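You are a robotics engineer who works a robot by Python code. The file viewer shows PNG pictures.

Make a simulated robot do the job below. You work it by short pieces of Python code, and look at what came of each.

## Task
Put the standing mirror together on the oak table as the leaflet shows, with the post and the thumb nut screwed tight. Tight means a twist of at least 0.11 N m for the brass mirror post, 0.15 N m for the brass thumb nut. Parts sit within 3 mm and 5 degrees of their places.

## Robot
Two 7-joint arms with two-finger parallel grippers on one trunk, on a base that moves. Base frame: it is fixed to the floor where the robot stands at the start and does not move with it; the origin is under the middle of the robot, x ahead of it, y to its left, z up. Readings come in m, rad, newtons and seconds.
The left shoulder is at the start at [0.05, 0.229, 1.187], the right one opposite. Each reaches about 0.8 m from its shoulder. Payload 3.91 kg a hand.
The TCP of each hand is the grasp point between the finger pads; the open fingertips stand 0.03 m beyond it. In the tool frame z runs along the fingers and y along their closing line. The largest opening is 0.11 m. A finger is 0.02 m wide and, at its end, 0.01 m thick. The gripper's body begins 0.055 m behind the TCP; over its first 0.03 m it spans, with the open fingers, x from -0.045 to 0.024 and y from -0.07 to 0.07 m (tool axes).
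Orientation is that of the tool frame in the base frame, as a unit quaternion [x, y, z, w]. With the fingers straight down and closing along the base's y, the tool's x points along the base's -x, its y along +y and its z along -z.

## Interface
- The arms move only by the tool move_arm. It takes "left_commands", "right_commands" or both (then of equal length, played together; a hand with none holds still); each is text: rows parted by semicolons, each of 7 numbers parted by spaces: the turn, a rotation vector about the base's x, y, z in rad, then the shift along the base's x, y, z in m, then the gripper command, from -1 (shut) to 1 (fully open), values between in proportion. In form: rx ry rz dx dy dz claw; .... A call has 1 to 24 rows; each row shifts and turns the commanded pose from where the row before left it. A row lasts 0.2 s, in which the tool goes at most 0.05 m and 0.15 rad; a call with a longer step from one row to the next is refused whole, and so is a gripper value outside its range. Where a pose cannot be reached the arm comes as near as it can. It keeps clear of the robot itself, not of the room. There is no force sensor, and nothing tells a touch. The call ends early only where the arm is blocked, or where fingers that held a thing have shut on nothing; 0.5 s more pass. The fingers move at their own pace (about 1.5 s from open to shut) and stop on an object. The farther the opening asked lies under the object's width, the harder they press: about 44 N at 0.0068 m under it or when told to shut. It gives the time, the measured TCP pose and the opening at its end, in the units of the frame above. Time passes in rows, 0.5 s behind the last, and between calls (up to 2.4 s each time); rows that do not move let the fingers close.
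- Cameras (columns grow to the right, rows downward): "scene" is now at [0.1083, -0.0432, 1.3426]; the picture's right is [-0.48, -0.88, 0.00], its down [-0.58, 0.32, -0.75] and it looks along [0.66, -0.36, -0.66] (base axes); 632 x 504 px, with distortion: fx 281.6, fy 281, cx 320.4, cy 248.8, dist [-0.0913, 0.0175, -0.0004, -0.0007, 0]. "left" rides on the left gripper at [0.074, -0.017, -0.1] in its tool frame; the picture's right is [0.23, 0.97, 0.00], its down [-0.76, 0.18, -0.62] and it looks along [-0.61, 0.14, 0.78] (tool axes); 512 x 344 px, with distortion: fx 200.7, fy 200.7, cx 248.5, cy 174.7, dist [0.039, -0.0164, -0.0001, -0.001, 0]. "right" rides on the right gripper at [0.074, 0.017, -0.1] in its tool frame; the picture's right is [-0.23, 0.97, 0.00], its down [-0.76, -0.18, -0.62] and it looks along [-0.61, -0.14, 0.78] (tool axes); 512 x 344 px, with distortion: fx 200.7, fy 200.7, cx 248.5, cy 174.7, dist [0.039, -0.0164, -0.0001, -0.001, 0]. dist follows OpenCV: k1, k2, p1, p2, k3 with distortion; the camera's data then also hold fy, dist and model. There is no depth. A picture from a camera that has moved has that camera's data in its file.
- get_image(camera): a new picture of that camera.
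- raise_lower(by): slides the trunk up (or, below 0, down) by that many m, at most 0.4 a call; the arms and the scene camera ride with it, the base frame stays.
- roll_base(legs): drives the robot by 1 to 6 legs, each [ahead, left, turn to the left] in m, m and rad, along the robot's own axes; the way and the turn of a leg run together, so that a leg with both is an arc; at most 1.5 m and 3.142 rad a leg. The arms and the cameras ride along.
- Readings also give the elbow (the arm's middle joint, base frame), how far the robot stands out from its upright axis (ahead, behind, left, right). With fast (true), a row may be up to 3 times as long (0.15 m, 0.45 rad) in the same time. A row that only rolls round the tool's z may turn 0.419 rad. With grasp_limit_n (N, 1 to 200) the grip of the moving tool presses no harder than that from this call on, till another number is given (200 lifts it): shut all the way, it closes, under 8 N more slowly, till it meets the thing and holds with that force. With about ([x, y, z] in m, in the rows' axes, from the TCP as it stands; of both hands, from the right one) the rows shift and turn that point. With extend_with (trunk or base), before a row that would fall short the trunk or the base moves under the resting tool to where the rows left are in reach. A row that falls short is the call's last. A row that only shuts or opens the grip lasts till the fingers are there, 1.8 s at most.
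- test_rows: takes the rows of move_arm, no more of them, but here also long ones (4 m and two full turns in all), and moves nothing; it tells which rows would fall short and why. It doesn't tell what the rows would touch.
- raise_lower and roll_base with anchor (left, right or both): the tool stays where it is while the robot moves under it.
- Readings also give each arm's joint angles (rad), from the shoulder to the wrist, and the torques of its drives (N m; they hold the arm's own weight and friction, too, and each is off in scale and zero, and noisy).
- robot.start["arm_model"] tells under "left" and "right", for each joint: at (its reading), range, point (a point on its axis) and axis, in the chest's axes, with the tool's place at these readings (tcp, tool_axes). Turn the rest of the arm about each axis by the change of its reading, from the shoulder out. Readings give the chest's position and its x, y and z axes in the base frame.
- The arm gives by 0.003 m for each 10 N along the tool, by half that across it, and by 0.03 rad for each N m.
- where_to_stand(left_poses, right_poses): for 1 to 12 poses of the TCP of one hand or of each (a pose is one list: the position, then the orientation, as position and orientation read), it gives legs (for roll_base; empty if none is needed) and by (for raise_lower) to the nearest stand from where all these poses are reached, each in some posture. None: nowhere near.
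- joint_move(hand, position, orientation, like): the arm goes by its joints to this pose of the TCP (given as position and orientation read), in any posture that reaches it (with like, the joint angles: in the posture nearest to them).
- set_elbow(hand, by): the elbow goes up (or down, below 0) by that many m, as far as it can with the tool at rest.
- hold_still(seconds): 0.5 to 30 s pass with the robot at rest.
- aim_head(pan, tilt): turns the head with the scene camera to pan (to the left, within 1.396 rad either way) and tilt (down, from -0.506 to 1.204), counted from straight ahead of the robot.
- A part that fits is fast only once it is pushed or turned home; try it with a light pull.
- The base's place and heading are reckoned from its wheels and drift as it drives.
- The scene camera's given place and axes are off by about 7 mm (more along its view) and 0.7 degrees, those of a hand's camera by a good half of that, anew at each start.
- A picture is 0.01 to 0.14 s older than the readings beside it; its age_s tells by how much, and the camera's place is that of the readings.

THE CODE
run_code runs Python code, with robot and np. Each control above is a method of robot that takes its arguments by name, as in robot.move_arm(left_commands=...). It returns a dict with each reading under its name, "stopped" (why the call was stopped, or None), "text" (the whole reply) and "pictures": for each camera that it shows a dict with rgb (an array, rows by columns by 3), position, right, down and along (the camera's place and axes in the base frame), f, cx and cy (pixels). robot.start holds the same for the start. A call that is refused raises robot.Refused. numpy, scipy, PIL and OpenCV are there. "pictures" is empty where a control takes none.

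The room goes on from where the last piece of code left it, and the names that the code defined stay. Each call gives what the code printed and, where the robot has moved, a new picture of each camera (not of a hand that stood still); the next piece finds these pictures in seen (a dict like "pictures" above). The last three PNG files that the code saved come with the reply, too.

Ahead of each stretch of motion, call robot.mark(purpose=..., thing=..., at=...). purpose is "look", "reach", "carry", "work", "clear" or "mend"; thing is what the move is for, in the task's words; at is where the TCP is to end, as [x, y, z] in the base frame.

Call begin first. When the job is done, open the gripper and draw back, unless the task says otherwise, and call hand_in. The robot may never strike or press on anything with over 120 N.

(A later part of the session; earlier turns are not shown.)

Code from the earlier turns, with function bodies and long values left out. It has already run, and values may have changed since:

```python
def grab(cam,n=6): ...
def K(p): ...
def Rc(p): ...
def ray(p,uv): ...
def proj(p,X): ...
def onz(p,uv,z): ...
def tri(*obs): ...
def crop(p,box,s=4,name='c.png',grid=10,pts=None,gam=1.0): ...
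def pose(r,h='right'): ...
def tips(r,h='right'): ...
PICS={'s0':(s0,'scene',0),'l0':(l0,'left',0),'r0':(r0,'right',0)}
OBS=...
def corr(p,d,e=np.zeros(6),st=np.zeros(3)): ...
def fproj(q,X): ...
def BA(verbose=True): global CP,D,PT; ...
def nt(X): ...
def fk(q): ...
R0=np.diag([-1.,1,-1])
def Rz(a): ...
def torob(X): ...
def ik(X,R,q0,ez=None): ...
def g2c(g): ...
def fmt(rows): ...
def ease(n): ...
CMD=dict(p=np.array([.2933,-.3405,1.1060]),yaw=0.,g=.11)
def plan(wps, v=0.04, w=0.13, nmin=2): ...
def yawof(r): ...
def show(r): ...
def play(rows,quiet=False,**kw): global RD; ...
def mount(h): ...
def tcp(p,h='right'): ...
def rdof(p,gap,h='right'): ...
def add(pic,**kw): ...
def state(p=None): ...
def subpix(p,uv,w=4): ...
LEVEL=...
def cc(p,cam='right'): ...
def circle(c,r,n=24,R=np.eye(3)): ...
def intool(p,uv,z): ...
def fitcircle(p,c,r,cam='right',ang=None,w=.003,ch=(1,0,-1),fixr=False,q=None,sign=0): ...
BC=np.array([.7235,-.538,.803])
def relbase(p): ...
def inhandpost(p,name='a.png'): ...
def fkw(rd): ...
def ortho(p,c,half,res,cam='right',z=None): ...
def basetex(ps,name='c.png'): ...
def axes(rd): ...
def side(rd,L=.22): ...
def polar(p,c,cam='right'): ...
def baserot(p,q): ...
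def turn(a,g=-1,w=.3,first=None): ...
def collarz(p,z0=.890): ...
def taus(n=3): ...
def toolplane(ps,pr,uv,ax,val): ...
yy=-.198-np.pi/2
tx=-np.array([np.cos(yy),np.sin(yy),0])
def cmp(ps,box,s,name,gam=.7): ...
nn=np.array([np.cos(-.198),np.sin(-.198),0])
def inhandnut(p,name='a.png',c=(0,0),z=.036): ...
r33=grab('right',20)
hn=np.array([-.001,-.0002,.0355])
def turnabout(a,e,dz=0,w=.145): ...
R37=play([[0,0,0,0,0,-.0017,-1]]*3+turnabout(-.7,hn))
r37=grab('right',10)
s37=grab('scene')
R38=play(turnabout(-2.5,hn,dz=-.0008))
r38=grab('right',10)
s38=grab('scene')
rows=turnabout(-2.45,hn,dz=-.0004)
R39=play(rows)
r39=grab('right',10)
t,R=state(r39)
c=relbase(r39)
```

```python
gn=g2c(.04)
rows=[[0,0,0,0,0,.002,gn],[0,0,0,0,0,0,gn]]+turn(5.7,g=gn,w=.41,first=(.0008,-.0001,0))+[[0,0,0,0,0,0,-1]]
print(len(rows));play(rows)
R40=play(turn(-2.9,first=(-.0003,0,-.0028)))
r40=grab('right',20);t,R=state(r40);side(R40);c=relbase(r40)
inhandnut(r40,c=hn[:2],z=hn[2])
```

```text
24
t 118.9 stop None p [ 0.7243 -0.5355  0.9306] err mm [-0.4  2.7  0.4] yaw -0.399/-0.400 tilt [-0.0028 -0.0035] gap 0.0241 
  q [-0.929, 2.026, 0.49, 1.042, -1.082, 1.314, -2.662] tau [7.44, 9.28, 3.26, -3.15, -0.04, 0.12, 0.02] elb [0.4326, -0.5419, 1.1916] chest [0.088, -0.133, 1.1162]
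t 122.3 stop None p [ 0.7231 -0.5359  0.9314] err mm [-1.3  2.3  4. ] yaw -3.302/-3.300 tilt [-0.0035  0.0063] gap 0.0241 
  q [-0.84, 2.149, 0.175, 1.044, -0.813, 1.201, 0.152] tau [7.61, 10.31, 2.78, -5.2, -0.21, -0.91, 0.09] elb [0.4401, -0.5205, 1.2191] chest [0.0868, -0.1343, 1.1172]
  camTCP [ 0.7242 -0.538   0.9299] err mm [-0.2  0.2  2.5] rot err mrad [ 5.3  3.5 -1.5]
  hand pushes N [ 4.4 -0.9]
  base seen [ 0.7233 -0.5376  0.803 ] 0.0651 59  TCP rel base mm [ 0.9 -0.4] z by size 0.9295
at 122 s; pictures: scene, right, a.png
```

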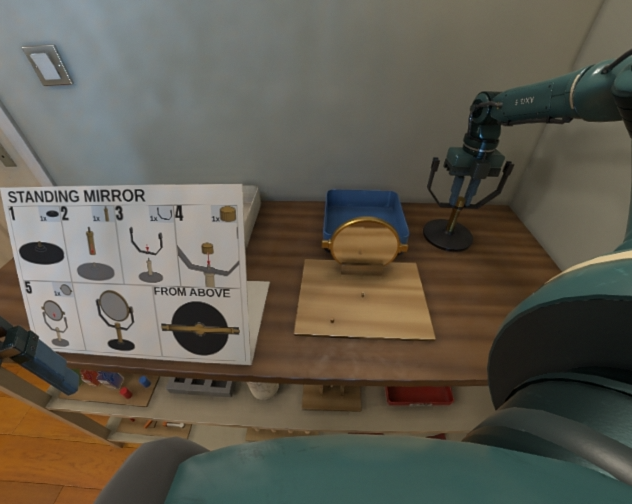

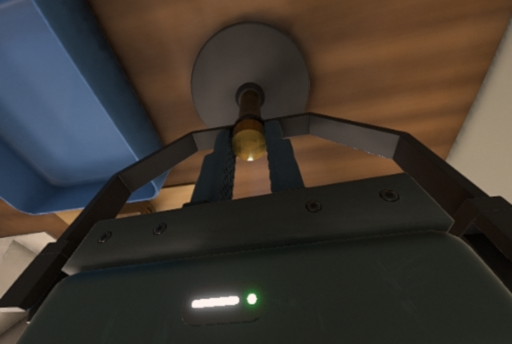

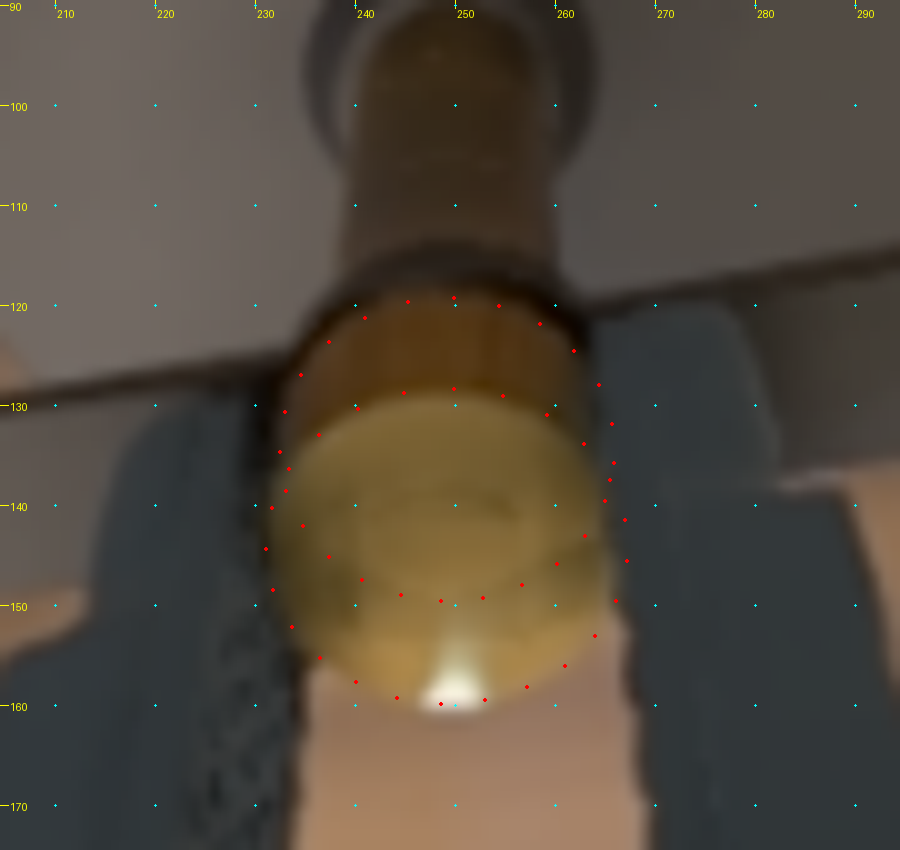

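```python
R41=play(turn(-1.5,first=(0,0,-.0004)));side(R41)
if R41['right_joint torques'][6]<.18:
    R41=play(turn(-1.3));side(R41)
r41=grab('right',20);t,R=state(r41);c=relbase(r41)
inhandnut(r41,c=hn[:2],z=hn[2])
```

```text
t 124.2 stop None p [ 0.724  -0.5345  0.9309] err mm [-0.4  3.7  3.9] yaw -4.799/-4.800 tilt [0.0002 0.0057] gap 0.0241 
  q [-0.827, 2.269, -0.047, 1.047, -0.565, 1.115, 1.546] tau [7.53, 8.81, 1.38, -4.82, -0.33, -0.62, 0.09] elb [0.448, -0.4973, 1.2389] chest [0.0869, -0.1342, 1.1176]
  hand pushes N [ 2.9 -1.8]
t 125.7 stop None p [ 0.7241 -0.5352  0.931 ] err mm [-0.3  3.   4. ] yaw -6.103/-6.100 tilt [0. 0.] gap 0.0241 
  q [-0.86, 2.41, -0.278, 1.045, -0.243, 1.056, 2.698] tau [7.56, 7.22, 0.3, -5.43, -0.26, 0.1, 0.09] elb [0.4666, -0.459, 1.2525] chest [0.0873, -0.1343, 1.1176]
  hand pushes N [-0.5 -1. ]
  camTCP [ 0.7241 -0.5376  0.9291] err mm [-0.3  0.6  2.1] rot err mrad [-0.1 -1.1 -1.7]
  base seen [ 0.7245 -0.5374  0.803 ] 0.0649 60  TCP rel base mm [-0.4 -0.2] z by size 0.9294
at 126 s; pictures: scene, right, a.png
```

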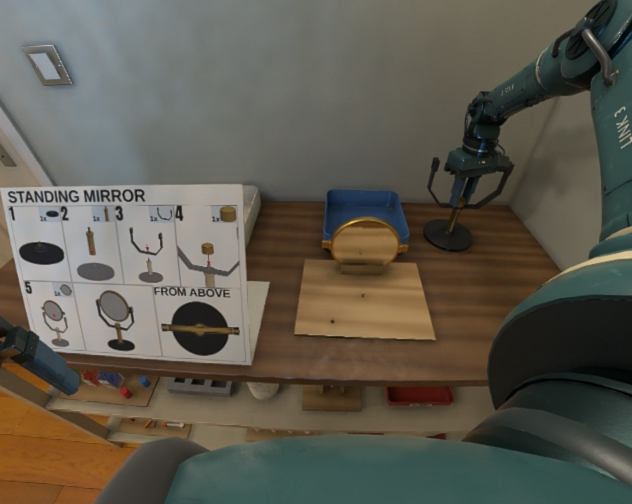

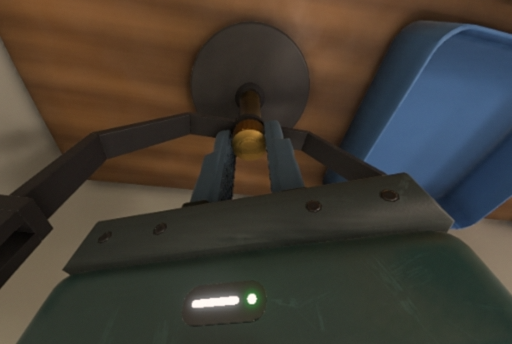

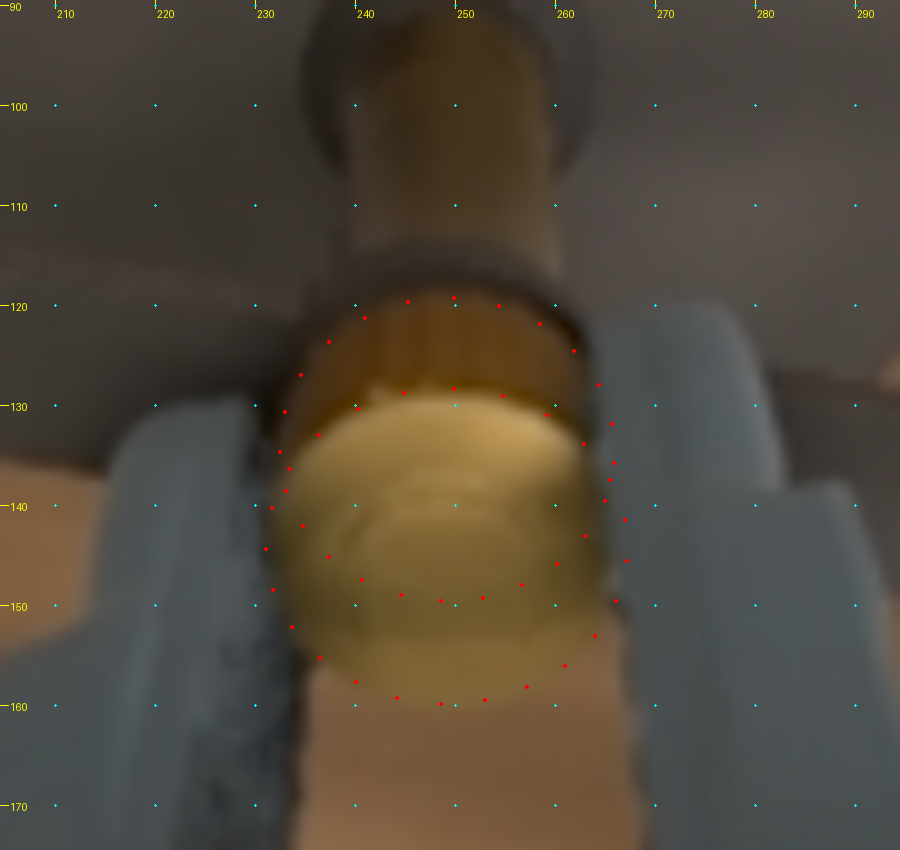

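```python
rows=[[0,0,0,0,0,.0028,gn],[0,0,0,0,0,0,gn]]+turn(5.7,g=gn,w=.41,first=(.0003,0,0))+[[0,0,0,0,0,0,-1]]
play(rows,quiet=True)
for i in range(4):
    R42=play(turn(-1.425,first=(-.0003,0,-.0028) if i==0 else (0,0,-.0002)));side(R42)
    if R42['right_joint torques'][6]>.17 or R42['stopped']: break
r42=grab('right',20);s42=grab('scene');t,R=state(r42);c=relbase(r42)
inhandnut(r42,c=hn[:2],z=hn[2]);crop(s42,(405,120,525,250),6,'b.png',gam=.7)
```

```text
t 133.7 stop None p [ 0.7227 -0.5366  0.9327] err mm [-1.7  1.6  5.7] yaw -1.822/-1.825 tilt [-0.004   0.0019] gap 0.024 
  q [-0.89, 2.065, 0.379, 1.04, -0.995, 1.276, -1.267] tau [7.14, 8.47, 2.84, -3.17, 0.03, -0.52, 0.06] elb [0.4327, -0.5349, 1.1976] chest [0.0869, -0.1325, 1.1176]
  hand pushes N [2.6 0.5]
t 135.7 stop None p [ 0.7224 -0.5347  0.932 ] err mm [-2.   3.5  5.2] yaw -3.254/-3.250 tilt [-0.0019  0.0021] gap 0.024 
  q [-0.846, 2.131, 0.213, 1.045, -0.855, 1.211, 0.119] tau [7.33, 9.91, 2.57, -4.03, 0.0, -0.67, 0.08] elb [0.4392, -0.5236, 1.2166] chest [0.0871, -0.1331, 1.1178]
  hand pushes N [3.3 0.2]
t 137.6 stop None p [ 0.7227 -0.5344  0.9318] err mm [-1.7  3.8  5.2] yaw -4.676/-4.675 tilt [-0.0001  0.0028] gap 0.024 
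  q [-0.822, 2.251, -0.023, 1.051, -0.6, 1.122, 1.44] tau [6.36, 7.93, 0.88, -4.33, -0.4, -0.23, 0.1] elb [0.4489, -0.4983, 1.237] chest [0.0873, -0.1327, 1.1178]
  hand pushes N [ 1.1 -1.9]
t 139.5 stop None p [ 0.7247 -0.5344  0.9305] err mm [0.3 3.8 4.1] yaw -6.103/-6.100 tilt [ 0.0062 -0.0015] gap 0.024 
  q [-0.852, 2.407, -0.278, 1.058, -0.253, 1.047, 2.704] tau [6.79, 7.64, 0.32, -4.1, -0.17, 0.36, 0.1] elb [0.4614, -0.4611, 1.2516] chest [0.0874, -0.1329, 1.1186]
  hand pushes N [-1.5 -0.3]
  camTCP [ 0.725  -0.5371  0.9278] err mm [0.6 1.1 1.4] rot err mrad [-1.6 -6.5 -1.8]
  base seen [ 0.7257 -0.5372  0.803 ] 0.0645 62  TCP rel base mm [-0.7  0.1] z by size 0.9296
at 139 s; pictures: scene, a.png, b.png
```

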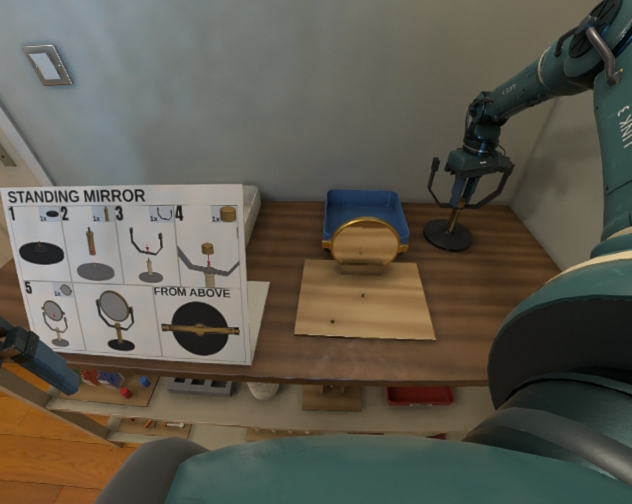

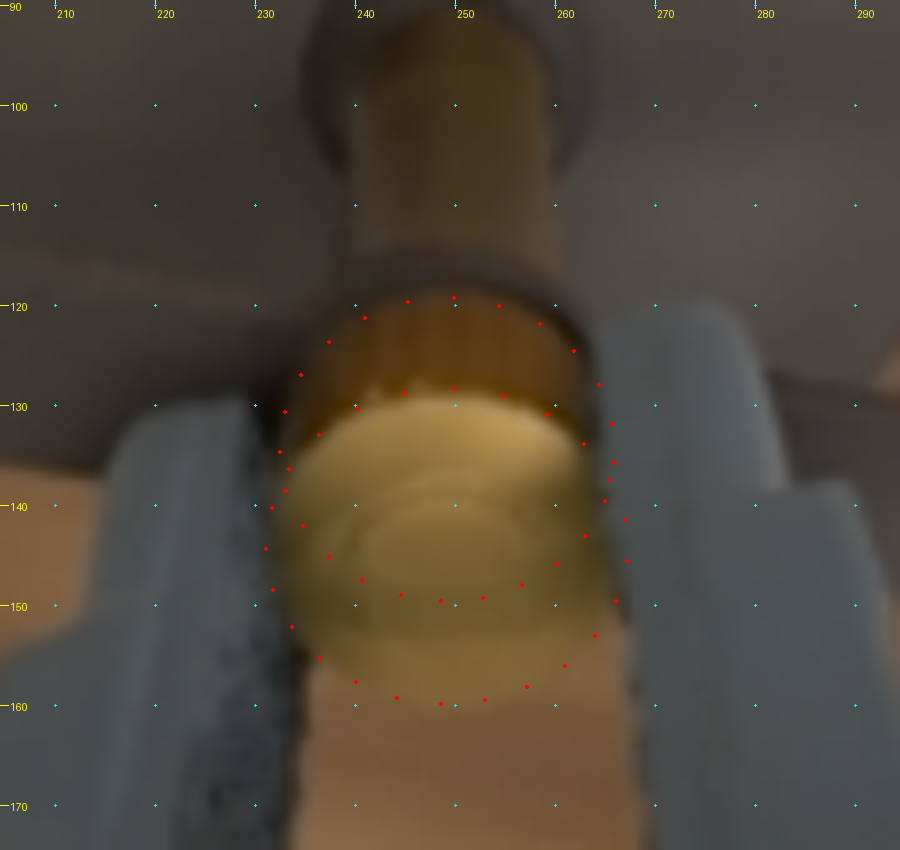

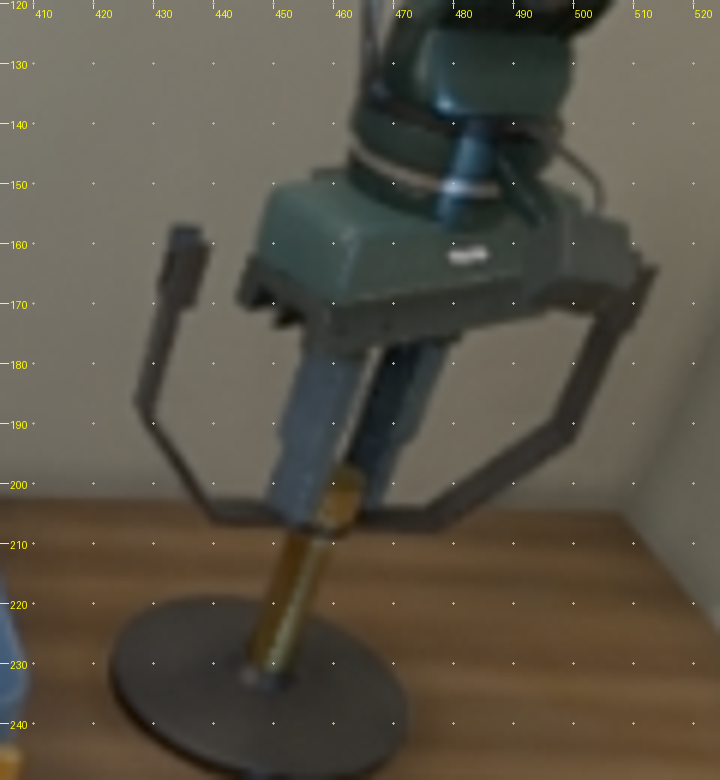

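```python
rows=[[0,0,0,0,0,.002,gn],[0,0,0,0,0,0,gn]]+turn(5.7,g=gn,w=.41,first=(.0003,0,0))+[[0,0,0,0,0,0,-1]]
play(rows,quiet=True)
for i,a in enumerate((1.45,.5,.5,.6)):
    R43=play(turn(-a,first=(-.0003,0,-.0028) if i==0 else None,w=.25));side(R43)
    if R43['right_joint torques'][6]>.17 or R43['stopped']: break
r43=grab('right',20);s43=grab('scene');t,R=state(r43);c=relbase(r43)
inhandnut(r43,c=hn[:2],z=hn[2]);crop(s43,(405,120,525,250),6,'b.png',gam=.7)
```

```text
t 147.6 stop None p [ 0.7243 -0.5348  0.93  ] err mm [-0.1  3.4  4.4] yaw -1.852/-1.850 tilt [-0.0016 -0.0012] gap 0.0243 
  q [-0.89, 2.065, 0.37, 1.045, -0.993, 1.265, -1.239] tau [6.14, 8.75, 2.51, -2.27, 0.16, -0.08, 0.08] elb [0.4321, -0.5345, 1.1999] chest [0.0878, -0.133, 1.1181]
  hand pushes N [0.5 1. ]
t 148.4 stop None p [ 0.7223 -0.5361  0.9296] err mm [-2.1  2.1  4. ] yaw -2.349/-2.350 tilt [-0.0034  0.0029] gap 0.0244 
  q [-0.881, 2.08, 0.335, 1.042, -0.96, 1.253, -0.752] tau [6.67, 9.23, 2.86, -3.81, -0.02, -0.48, 0.19] elb [0.4357, -0.5308, 1.2042] chest [0.0877, -0.1331, 1.1179]
  hand pushes N [2.4 0.2]
  camTCP [ 0.7246 -0.5368  0.9294] err mm [0.2 1.4 3.8] rot err mrad [1.3 2.  3.6]
  base seen [ 0.7233 -0.5377  0.803 ] 0.0652 65  TCP rel base mm [1.3 0.9] z by size 0.9287
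at 148 s; pictures: scene, right, a.png, b.png
```

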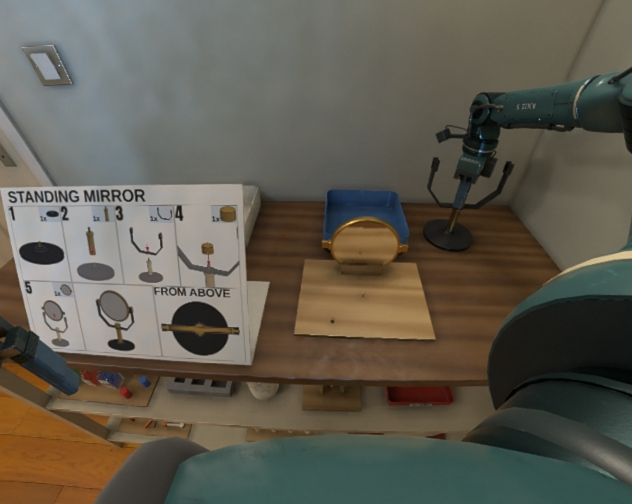

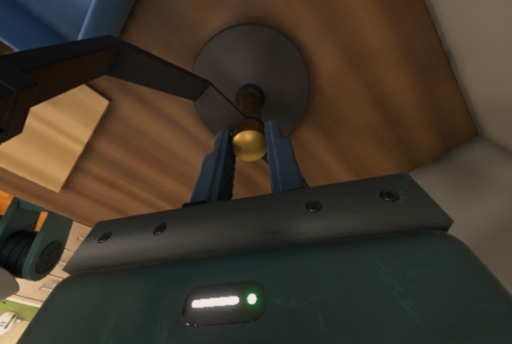

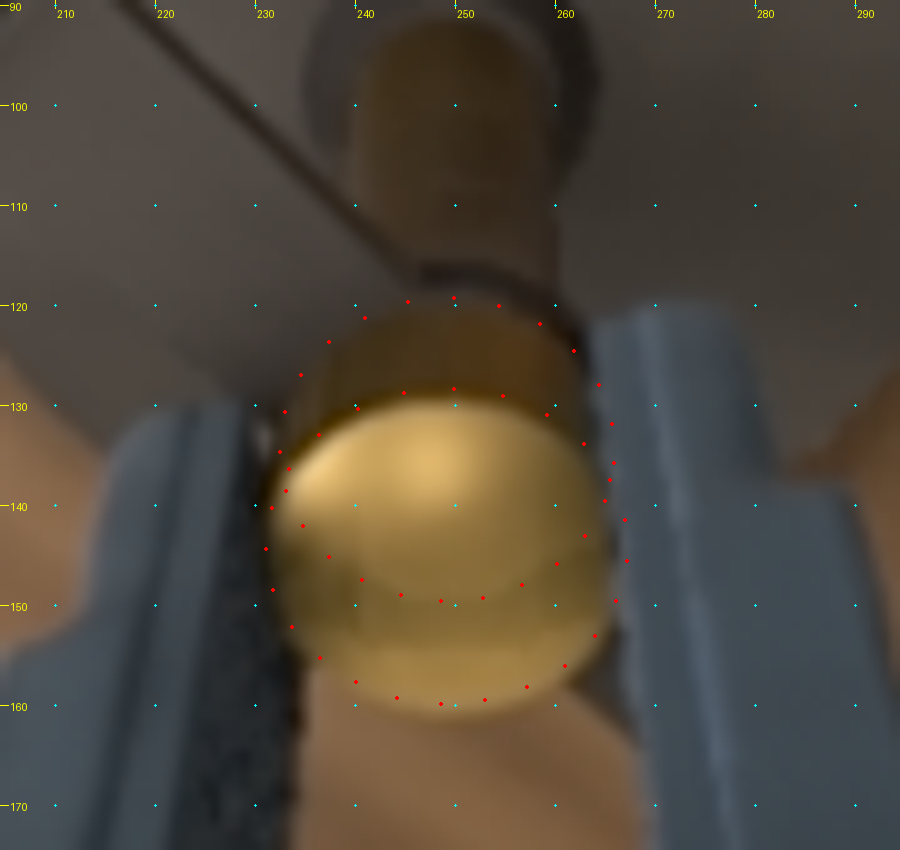

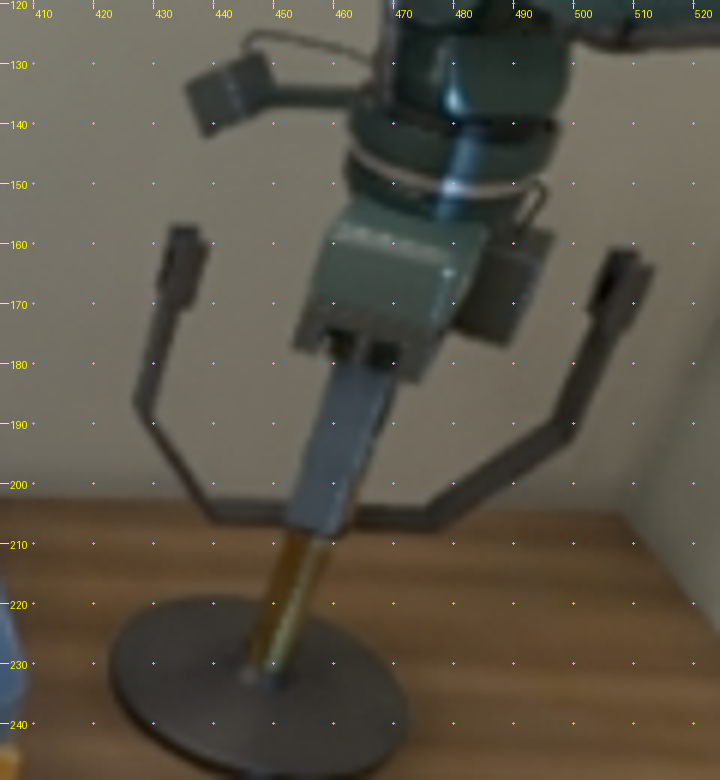

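```python
for i in range(4):
    R44=play([[0,0,-.06,0,0,0,-1]]*2)
    if R44['right_joint torques'][6]>.36 or R44['stopped']: break
r44=grab('right',20);s44=grab('scene',10);t,R=state(r44);c=relbase(r44)
inhandnut(r44,c=hn[:2],z=hn[2]);cmp([s43,s44],(405,120,525,250),6,'b.png')
```

```text
t 149.0 stop None p [ 0.7223 -0.5361  0.9293] err mm [-2.1  2.1  3.7] yaw -2.463/-2.470 tilt [0.0006 0.0044] gap 0.0239 
  q [-0.873, 2.084, 0.318, 1.047, -0.948, 1.244, -0.639] tau [7.1, 8.74, 2.27, -3.46, -0.11, -0.06, 0.16] elb [0.4341, -0.5333, 1.2049] chest [0.088, -0.1329, 1.1179]
t 149.7 stop None p [ 0.7224 -0.5361  0.9293] err mm [-2.   2.1  3.7] yaw -2.589/-2.590 tilt [-0.0003  0.0082] gap 0.0239 
  q [-0.867, 2.089, 0.3, 1.045, -0.93, 1.237, -0.522] tau [6.28, 8.64, 2.22, -3.93, -0.12, -0.04, 0.34] elb [0.4345, -0.53, 1.2054] chest [0.088, -0.133, 1.1179]
t 150.4 stop None p [ 0.7221 -0.5362  0.9292] err mm [-2.3  2.   3.6] yaw -2.708/-2.710 tilt [0.0035 0.0028] gap 0.024 
  q [-0.857, 2.096, 0.279, 1.052, -0.922, 1.229, -0.401] tau [7.28, 8.7, 2.29, -3.69, -0.23, -0.04, 0.37] elb [0.436, -0.5278, 1.207] chest [0.0883, -0.1331, 1.1179]
  camTCP [ 0.7249 -0.5382  0.9297] err mm [ 0.5 -0.   4.1] rot err mrad [ 2.  -4.6  4. ]
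  base seen [ 0.7234 -0.5389  0.803 ] 0.0655 57  TCP rel base mm [1.5 0.7] z by size 0.9280
at 150 s; pictures: scene, right, a.png, t.png, b.png
```

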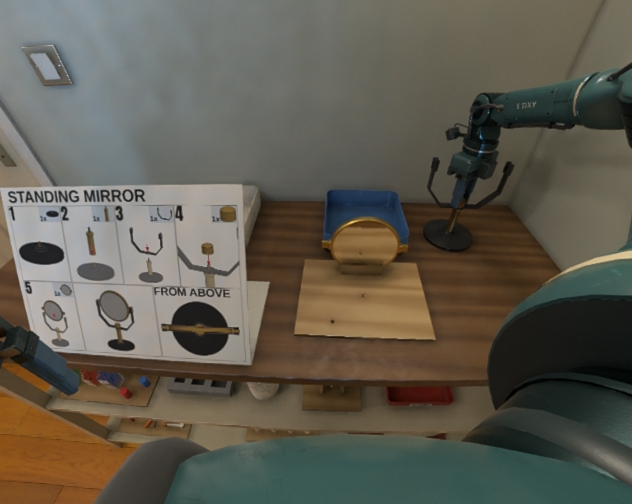

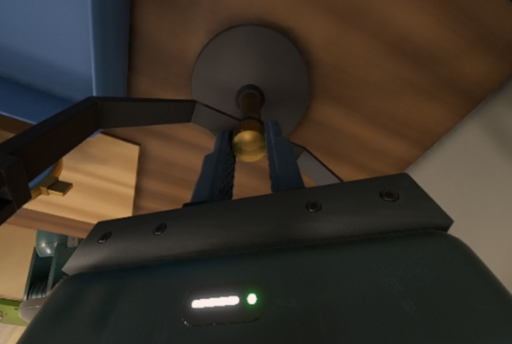

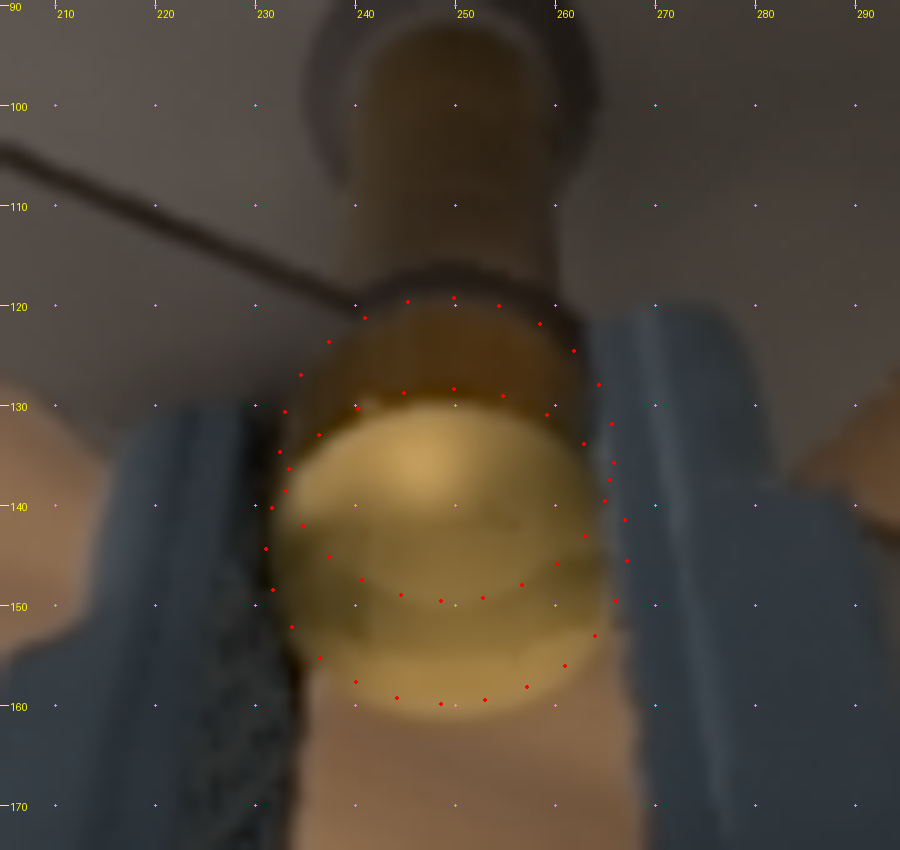

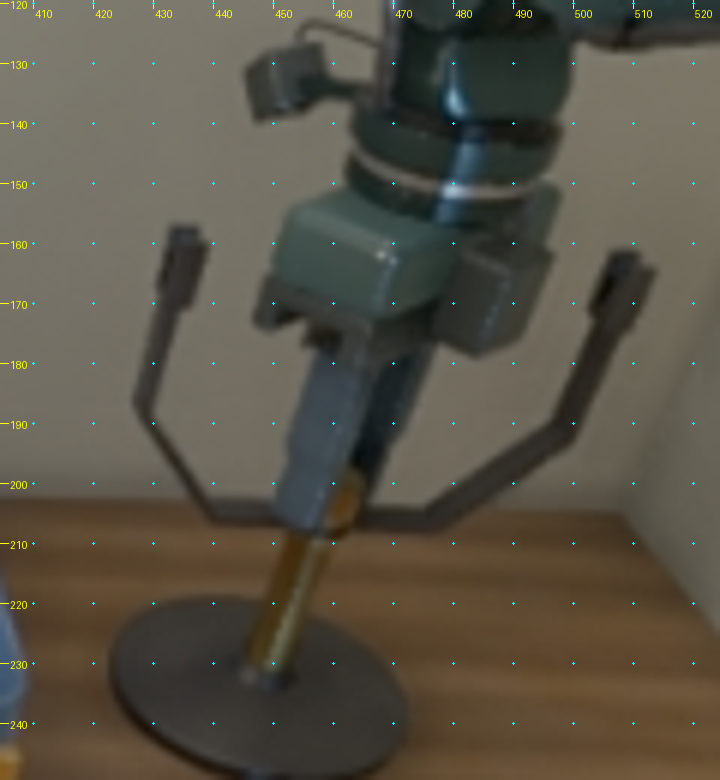

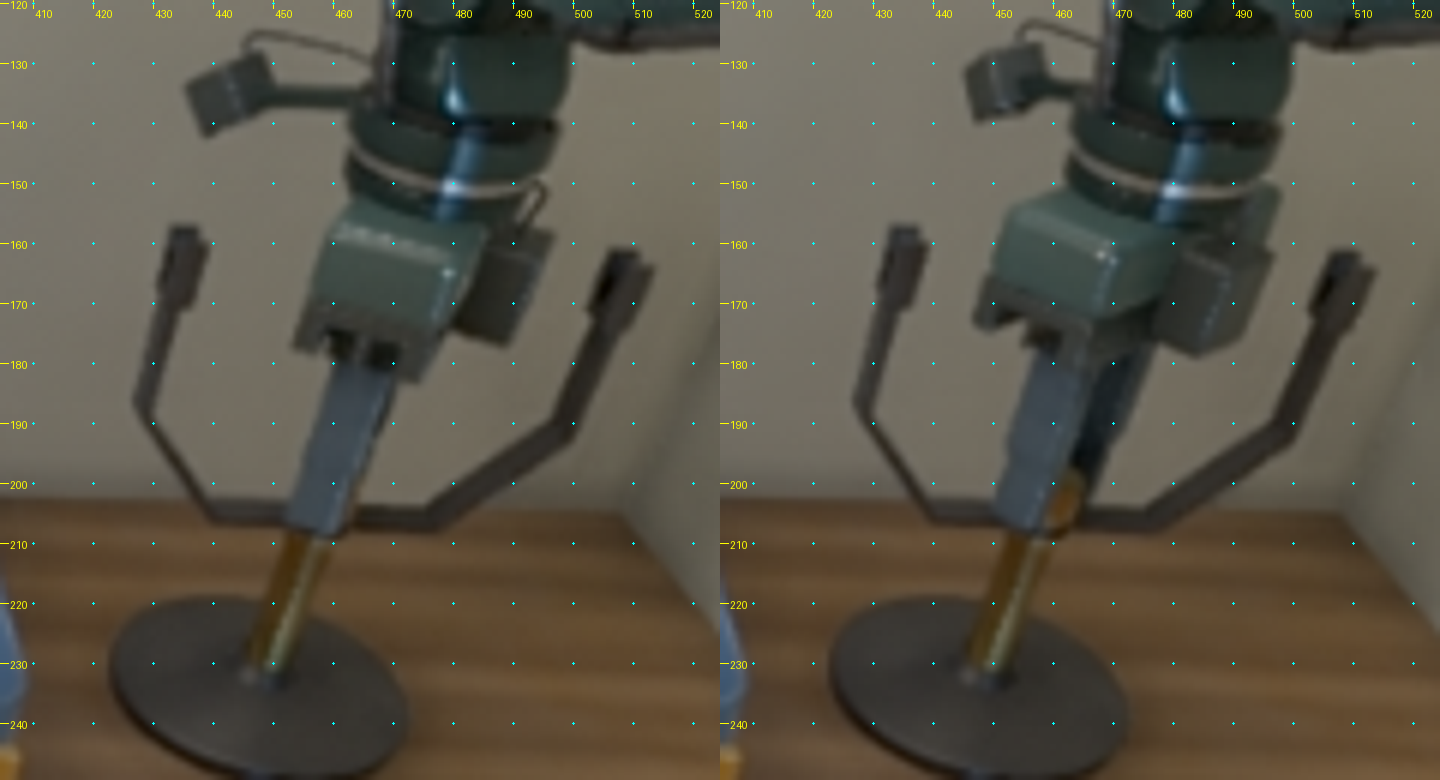

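```python
robot.mark(purpose='reach',thing='mirror',at=[.627,-.277,.952])
p0=CMD['p'].copy();CMD['g']=.04
rows=[[0,0,0,0,0,.003,gn],[0,0,0,0,0,0,gn]];CMD['p']=p0+[0,0,.003]
rows+=plan([((p0[0],p0[1],.975),CMD['yaw']+.05,.04),((.70,-.50,1.065),-2.3,.04),((.645,-.33,1.06),-1.85,.04),((.627,-.2775,1.01),yy,.04)],v=.04);CMD['p']=p0
print(len(rows),robot.test_rows(right_commands=fmt(rows+[[0,0,0,0,0,-.06,0],[0,0,0,0,0,.1,0],[0,0,0,0,-.24,.07,0],[0,0,0,.097,-.02,0,0]]))['text'])
R45=play(rows)
r45=grab('right',10);s45=grab('scene',10);t,R=state(r45)
crop(r45,(170,0,330,200),6,'a.png',gam=.7)
crop(s45,(405,140,525,260),9,'b.png',gam=.7)
crop(s45,(305,170,425,290),9,'c.png',gam=.7)
```

```text
19 every row is in reach
t 154.5 stop None p [ 0.6263 -0.275   1.0115] err mm [-0.7  2.5  1.5] yaw -1.773/-1.769 tilt [-0.0015 -0.0013] gap 0.0398 
  q [-0.599, 2.356, 0.464, 1.749, -0.969, 1.222, -0.522] tau [7.89, 6.2, 3.75, -3.85, 0.04, 0.02, 0.01] elb [0.4251, -0.477, 1.2937] chest [0.0883, -0.1333, 1.1172]
  camTCP [ 0.6266 -0.2761  1.0113] err mm [-0.4  1.4  1.3] rot err mrad [ 0.   1.  -1.2]
at 155 s; pictures: scene, right, a.png, b.png, c.png
```

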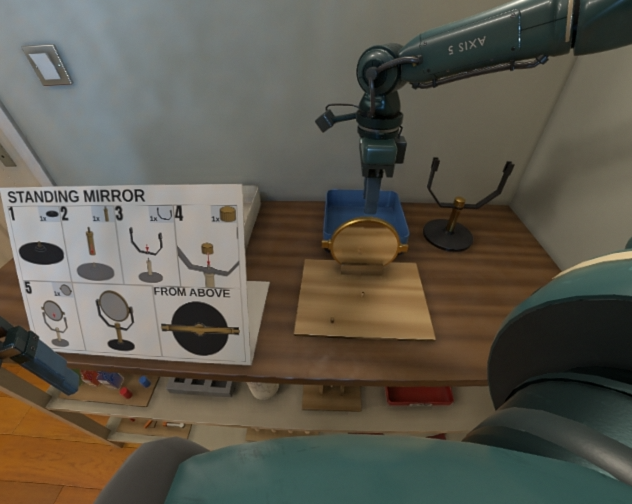

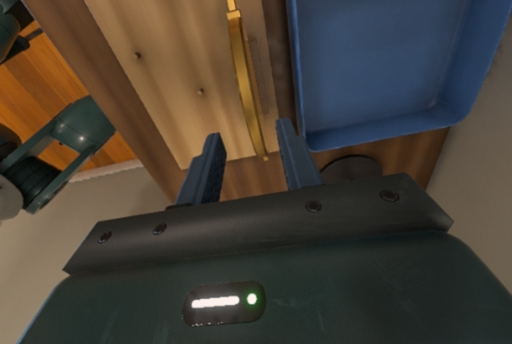

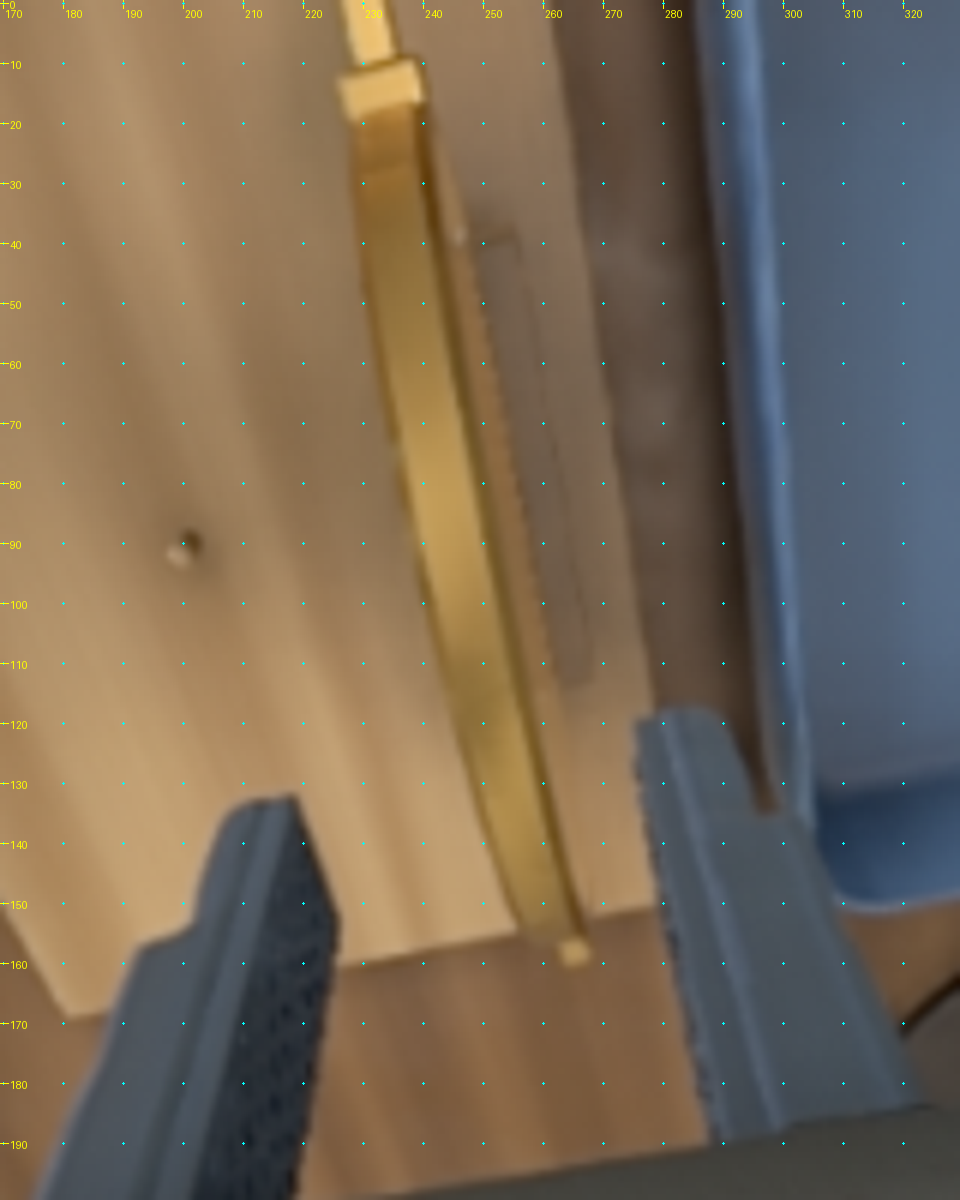

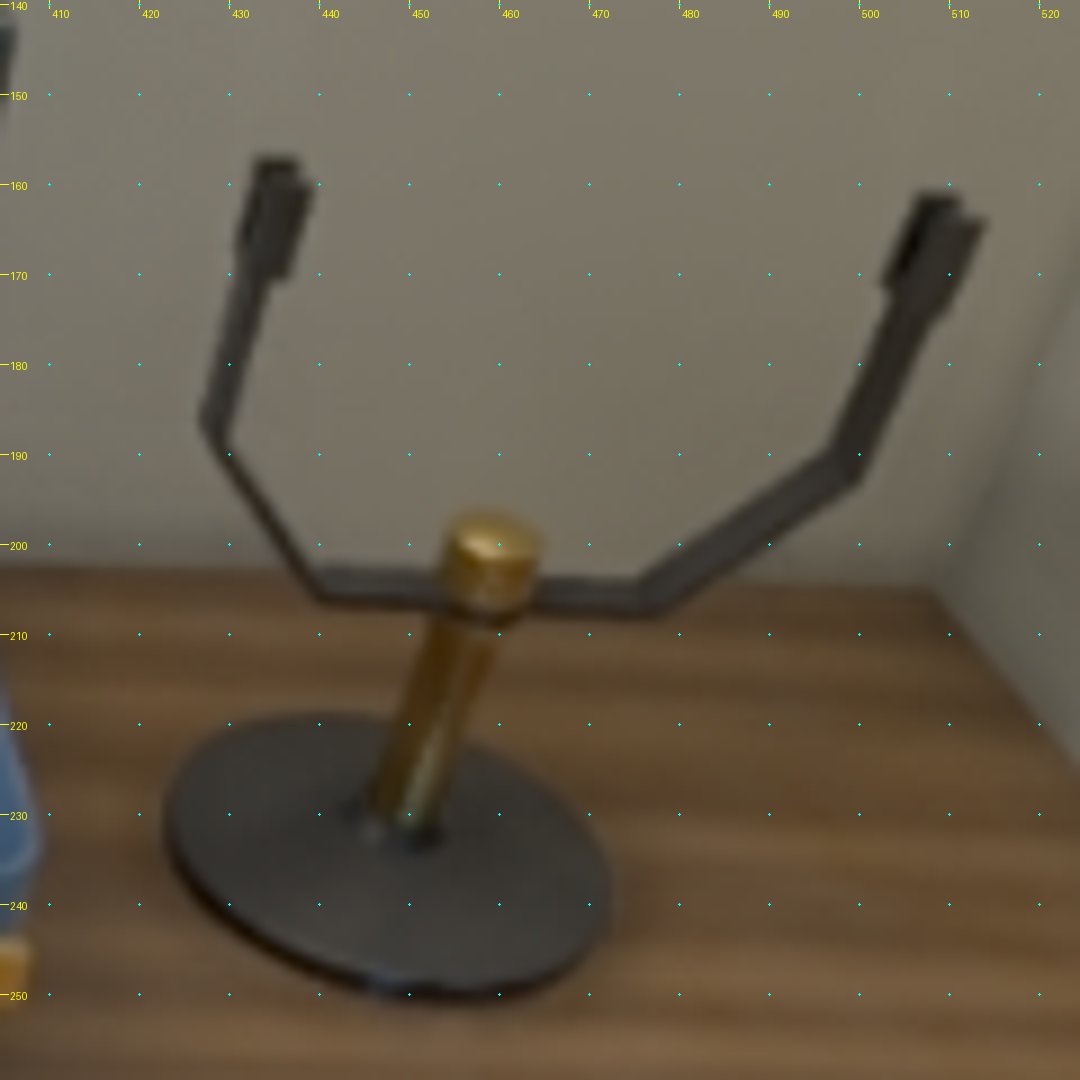

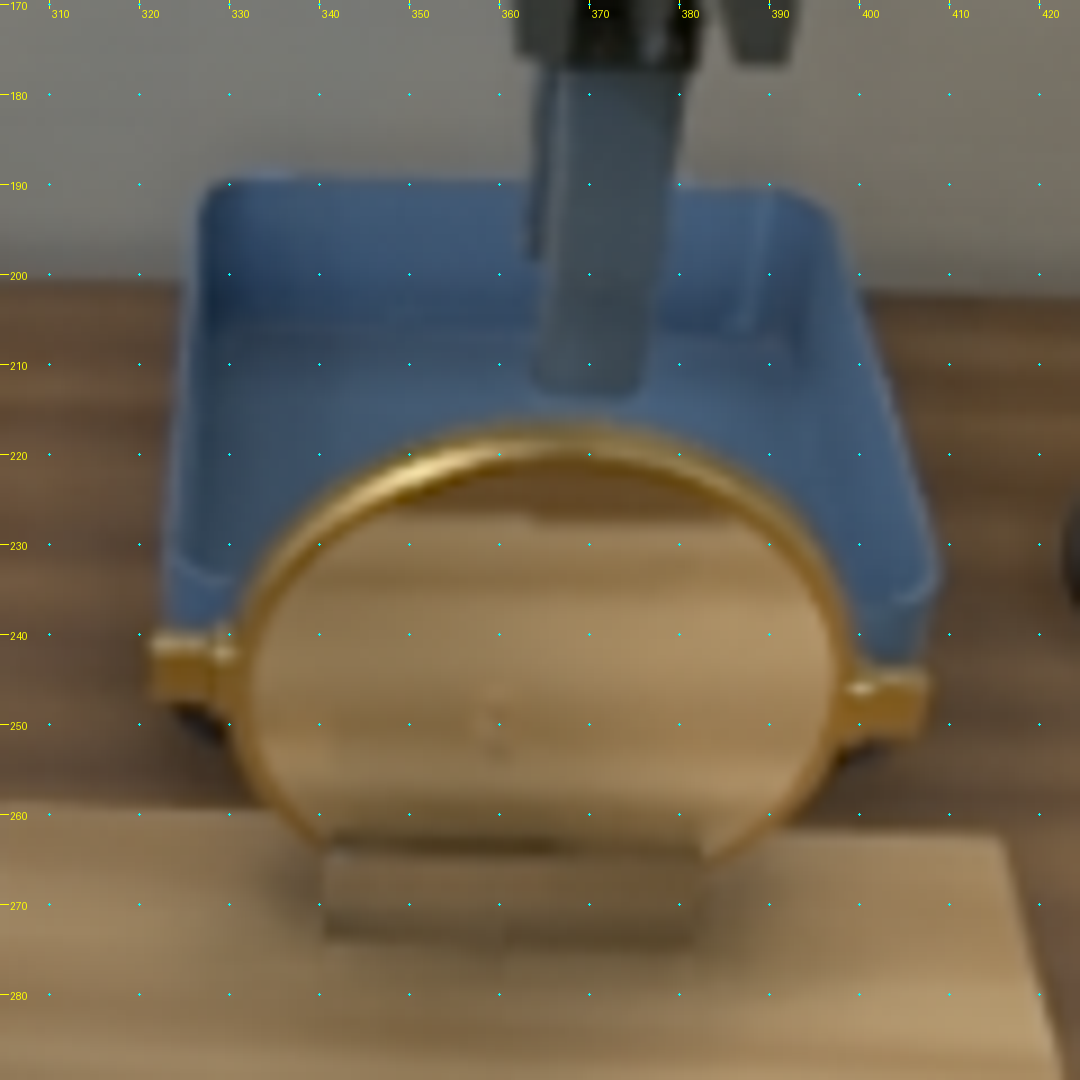

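```python
PICS.update(r45=(r45,'right',1),s45=(s45,'scene',1))
add('r45',pinR=(265.4,160.4),shL=(232.2,10.5),matFR=(180.7,169),peg=(138.5,55.3))
add('s45',pinR=(408,245.2),pinL=(321.4,240.7),shL=(327.8,241),shR=(401.7,245),matBR=(415.7,262.5))
del OBS['peg']['r45']
LEVEL[3]=['pinL','pinR','shL']
BA(False)
for k in('pinL','pinR','shL'): print(k,PT[k].round(4))
print(((CP['r45']['position']-cc(r45)['position'])*1000).round(1),D['right']*1000)
t,R=tcp(r45);zt=t[2]-PT['pinR'][2];print(zt)
print([intool(r45,uv,zt) for uv in((265.4,160.4),(262.9,160.5),(267.8,160),(232.2,10.5),(225.7,12.3),(238.7,8.7),(229,11),(235.6,9.3),(233.5,18))])
def onplane(q,uv,P,n):
    o,d=ray(q,uv);return o+d*((P-o)@n)/(d@n)
M=(PT['pinL']+PT['pinR'])/2;print('mid',M,'dir',np.arctan2(*(PT['shL']-PT['pinR'])[:2]))
for n,uv,off in(('top',(367,218.2),0),('tabbot',(324,248),-.003),('tabtop',(324,241.8),-.003),('shR',(401.7,245),0),('shL',(327.8,241),0),('rimL',(330.6,244),-.005),('rimR',(399.3,246),-.005)):
    X=onplane(CP['s45'],uv,M+off*nn,nn);print(n,X.round(4),round((X-M)@tx,4))
# fork geometry from r33
q=cc(r33);c33=fitcircle(r33,BC,.065,w=.005,sign=1)[0]
for z in(1.006,1.008,1.010):
    P=np.array([onz(q,uv,z) for uv in((423,112.5),(457.5,99.5),(457,108.5),(423,121.7),(422.3,142.5),(453.7,132),(453.3,139),(422.5,149.3))])-c33
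    print(z,(P@nn*1000).round(1),(P@tx*1000).round(1))
```

```text
pinL [ 0.6479 -0.1915  0.8835]
pinR [ 0.6098 -0.3652  0.8833]
shL [ 0.6424 -0.2042  0.8835]
[ 0.   0.3 -0.1] [ 0.35433641  4.85410085 -0.28052833 -6.90521765 -2.19189925 -5.50210822]
0.12800939227320918
[array([-0.0916,  0.002 ,  0.128 ]), array([-0.091 , -0.0014,  0.128 ]), array([-0.0917,  0.0054,  0.128 ]), array([0.0731, 0.0013, 0.128 ]), array([ 0.0733, -0.0047,  0.128 ]), array([0.073 , 0.0072, 0.128 ]), array([ 0.0735, -0.0016,  0.128 ]), array([0.0733, 0.0044, 0.128 ]), array([0.0679, 0.001 , 0.128 ])]
mid [ 0.62882885 -0.27830605  0.88338803] dir 0.1997709108435612
top [ 0.6291 -0.2772  0.9457] 0.0011
tabbot [ 0.6424 -0.1956  0.8675] 0.0838
tabtop [ 0.6424 -0.1956  0.8847] 0.0837
shR [ 0.6137 -0.3539  0.8809] -0.0771
shL [ 0.6438 -0.2038  0.8847] 0.076
rimL [ 0.6377 -0.2087  0.8811] 0.07
rimR [ 0.6099 -0.3471  0.8822] -0.0712
1.006 [-7.6 -7.3 -3.5 -3.4  7.   7.3 10.9 10.8] [77.8 88.7 88.9 77.8 77.6 88.6 88.8 77.7]
1.008 [-9.1 -8.8 -5.1 -5.   5.1  5.4  8.9  8.8] [76.6 87.3 87.4 76.6 76.5 87.2 87.3 76.6]
1.01 [-10.6 -10.3  -6.7  -6.6   3.2   3.5   6.9   6.8] [75.4 85.8 86.  75.5 75.3 85.7 85.9 75.4]
at 155 s; pictures: none, as the robot has not moved
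```

```python
p=CMD['p']+.0016*nn+.0025*tx+[0,0,-.0545]
R46=play(plan([(p,yy,.03)],v=.018)+[[0,0,0,0,0,0,g2c(.03)],[0,0,0,0,0,0,-1]],grasp_limit_n=40)
r46=grab('right',10);s46=grab('scene');t,R=state(r46);side(R46)
crop(r46,(190,0,310,200),6,'a.png',gam=.7)
cmp([s45,s46],(305,190,425,290),6,'b.png')
```

```text
t 156.2 stop None p [ 0.6271 -0.2745  0.9563] err mm [-2.   0.9  0.8] yaw -1.775/-1.769 tilt [-0.0031 -0.0025] gap 0.0115 
  q [-0.714, 2.349, 0.449, 1.768, -1.038, 1.103, -0.492] tau [8.09, 6.0, 3.64, -3.29, -0.04, 0.02, 0.0] elb [0.4442, -0.4752, 1.2733] chest [0.0879, -0.1334, 1.1174]
  camTCP [ 0.6313 -0.2761  0.9569] err mm [ 2.2 -0.8  1.4] rot err mrad [-0.7  3.1 -0.9]
  hand pushes N [0.1 0.1]
at 156 s; pictures: scene, right, a.png, t.png, b.png
```

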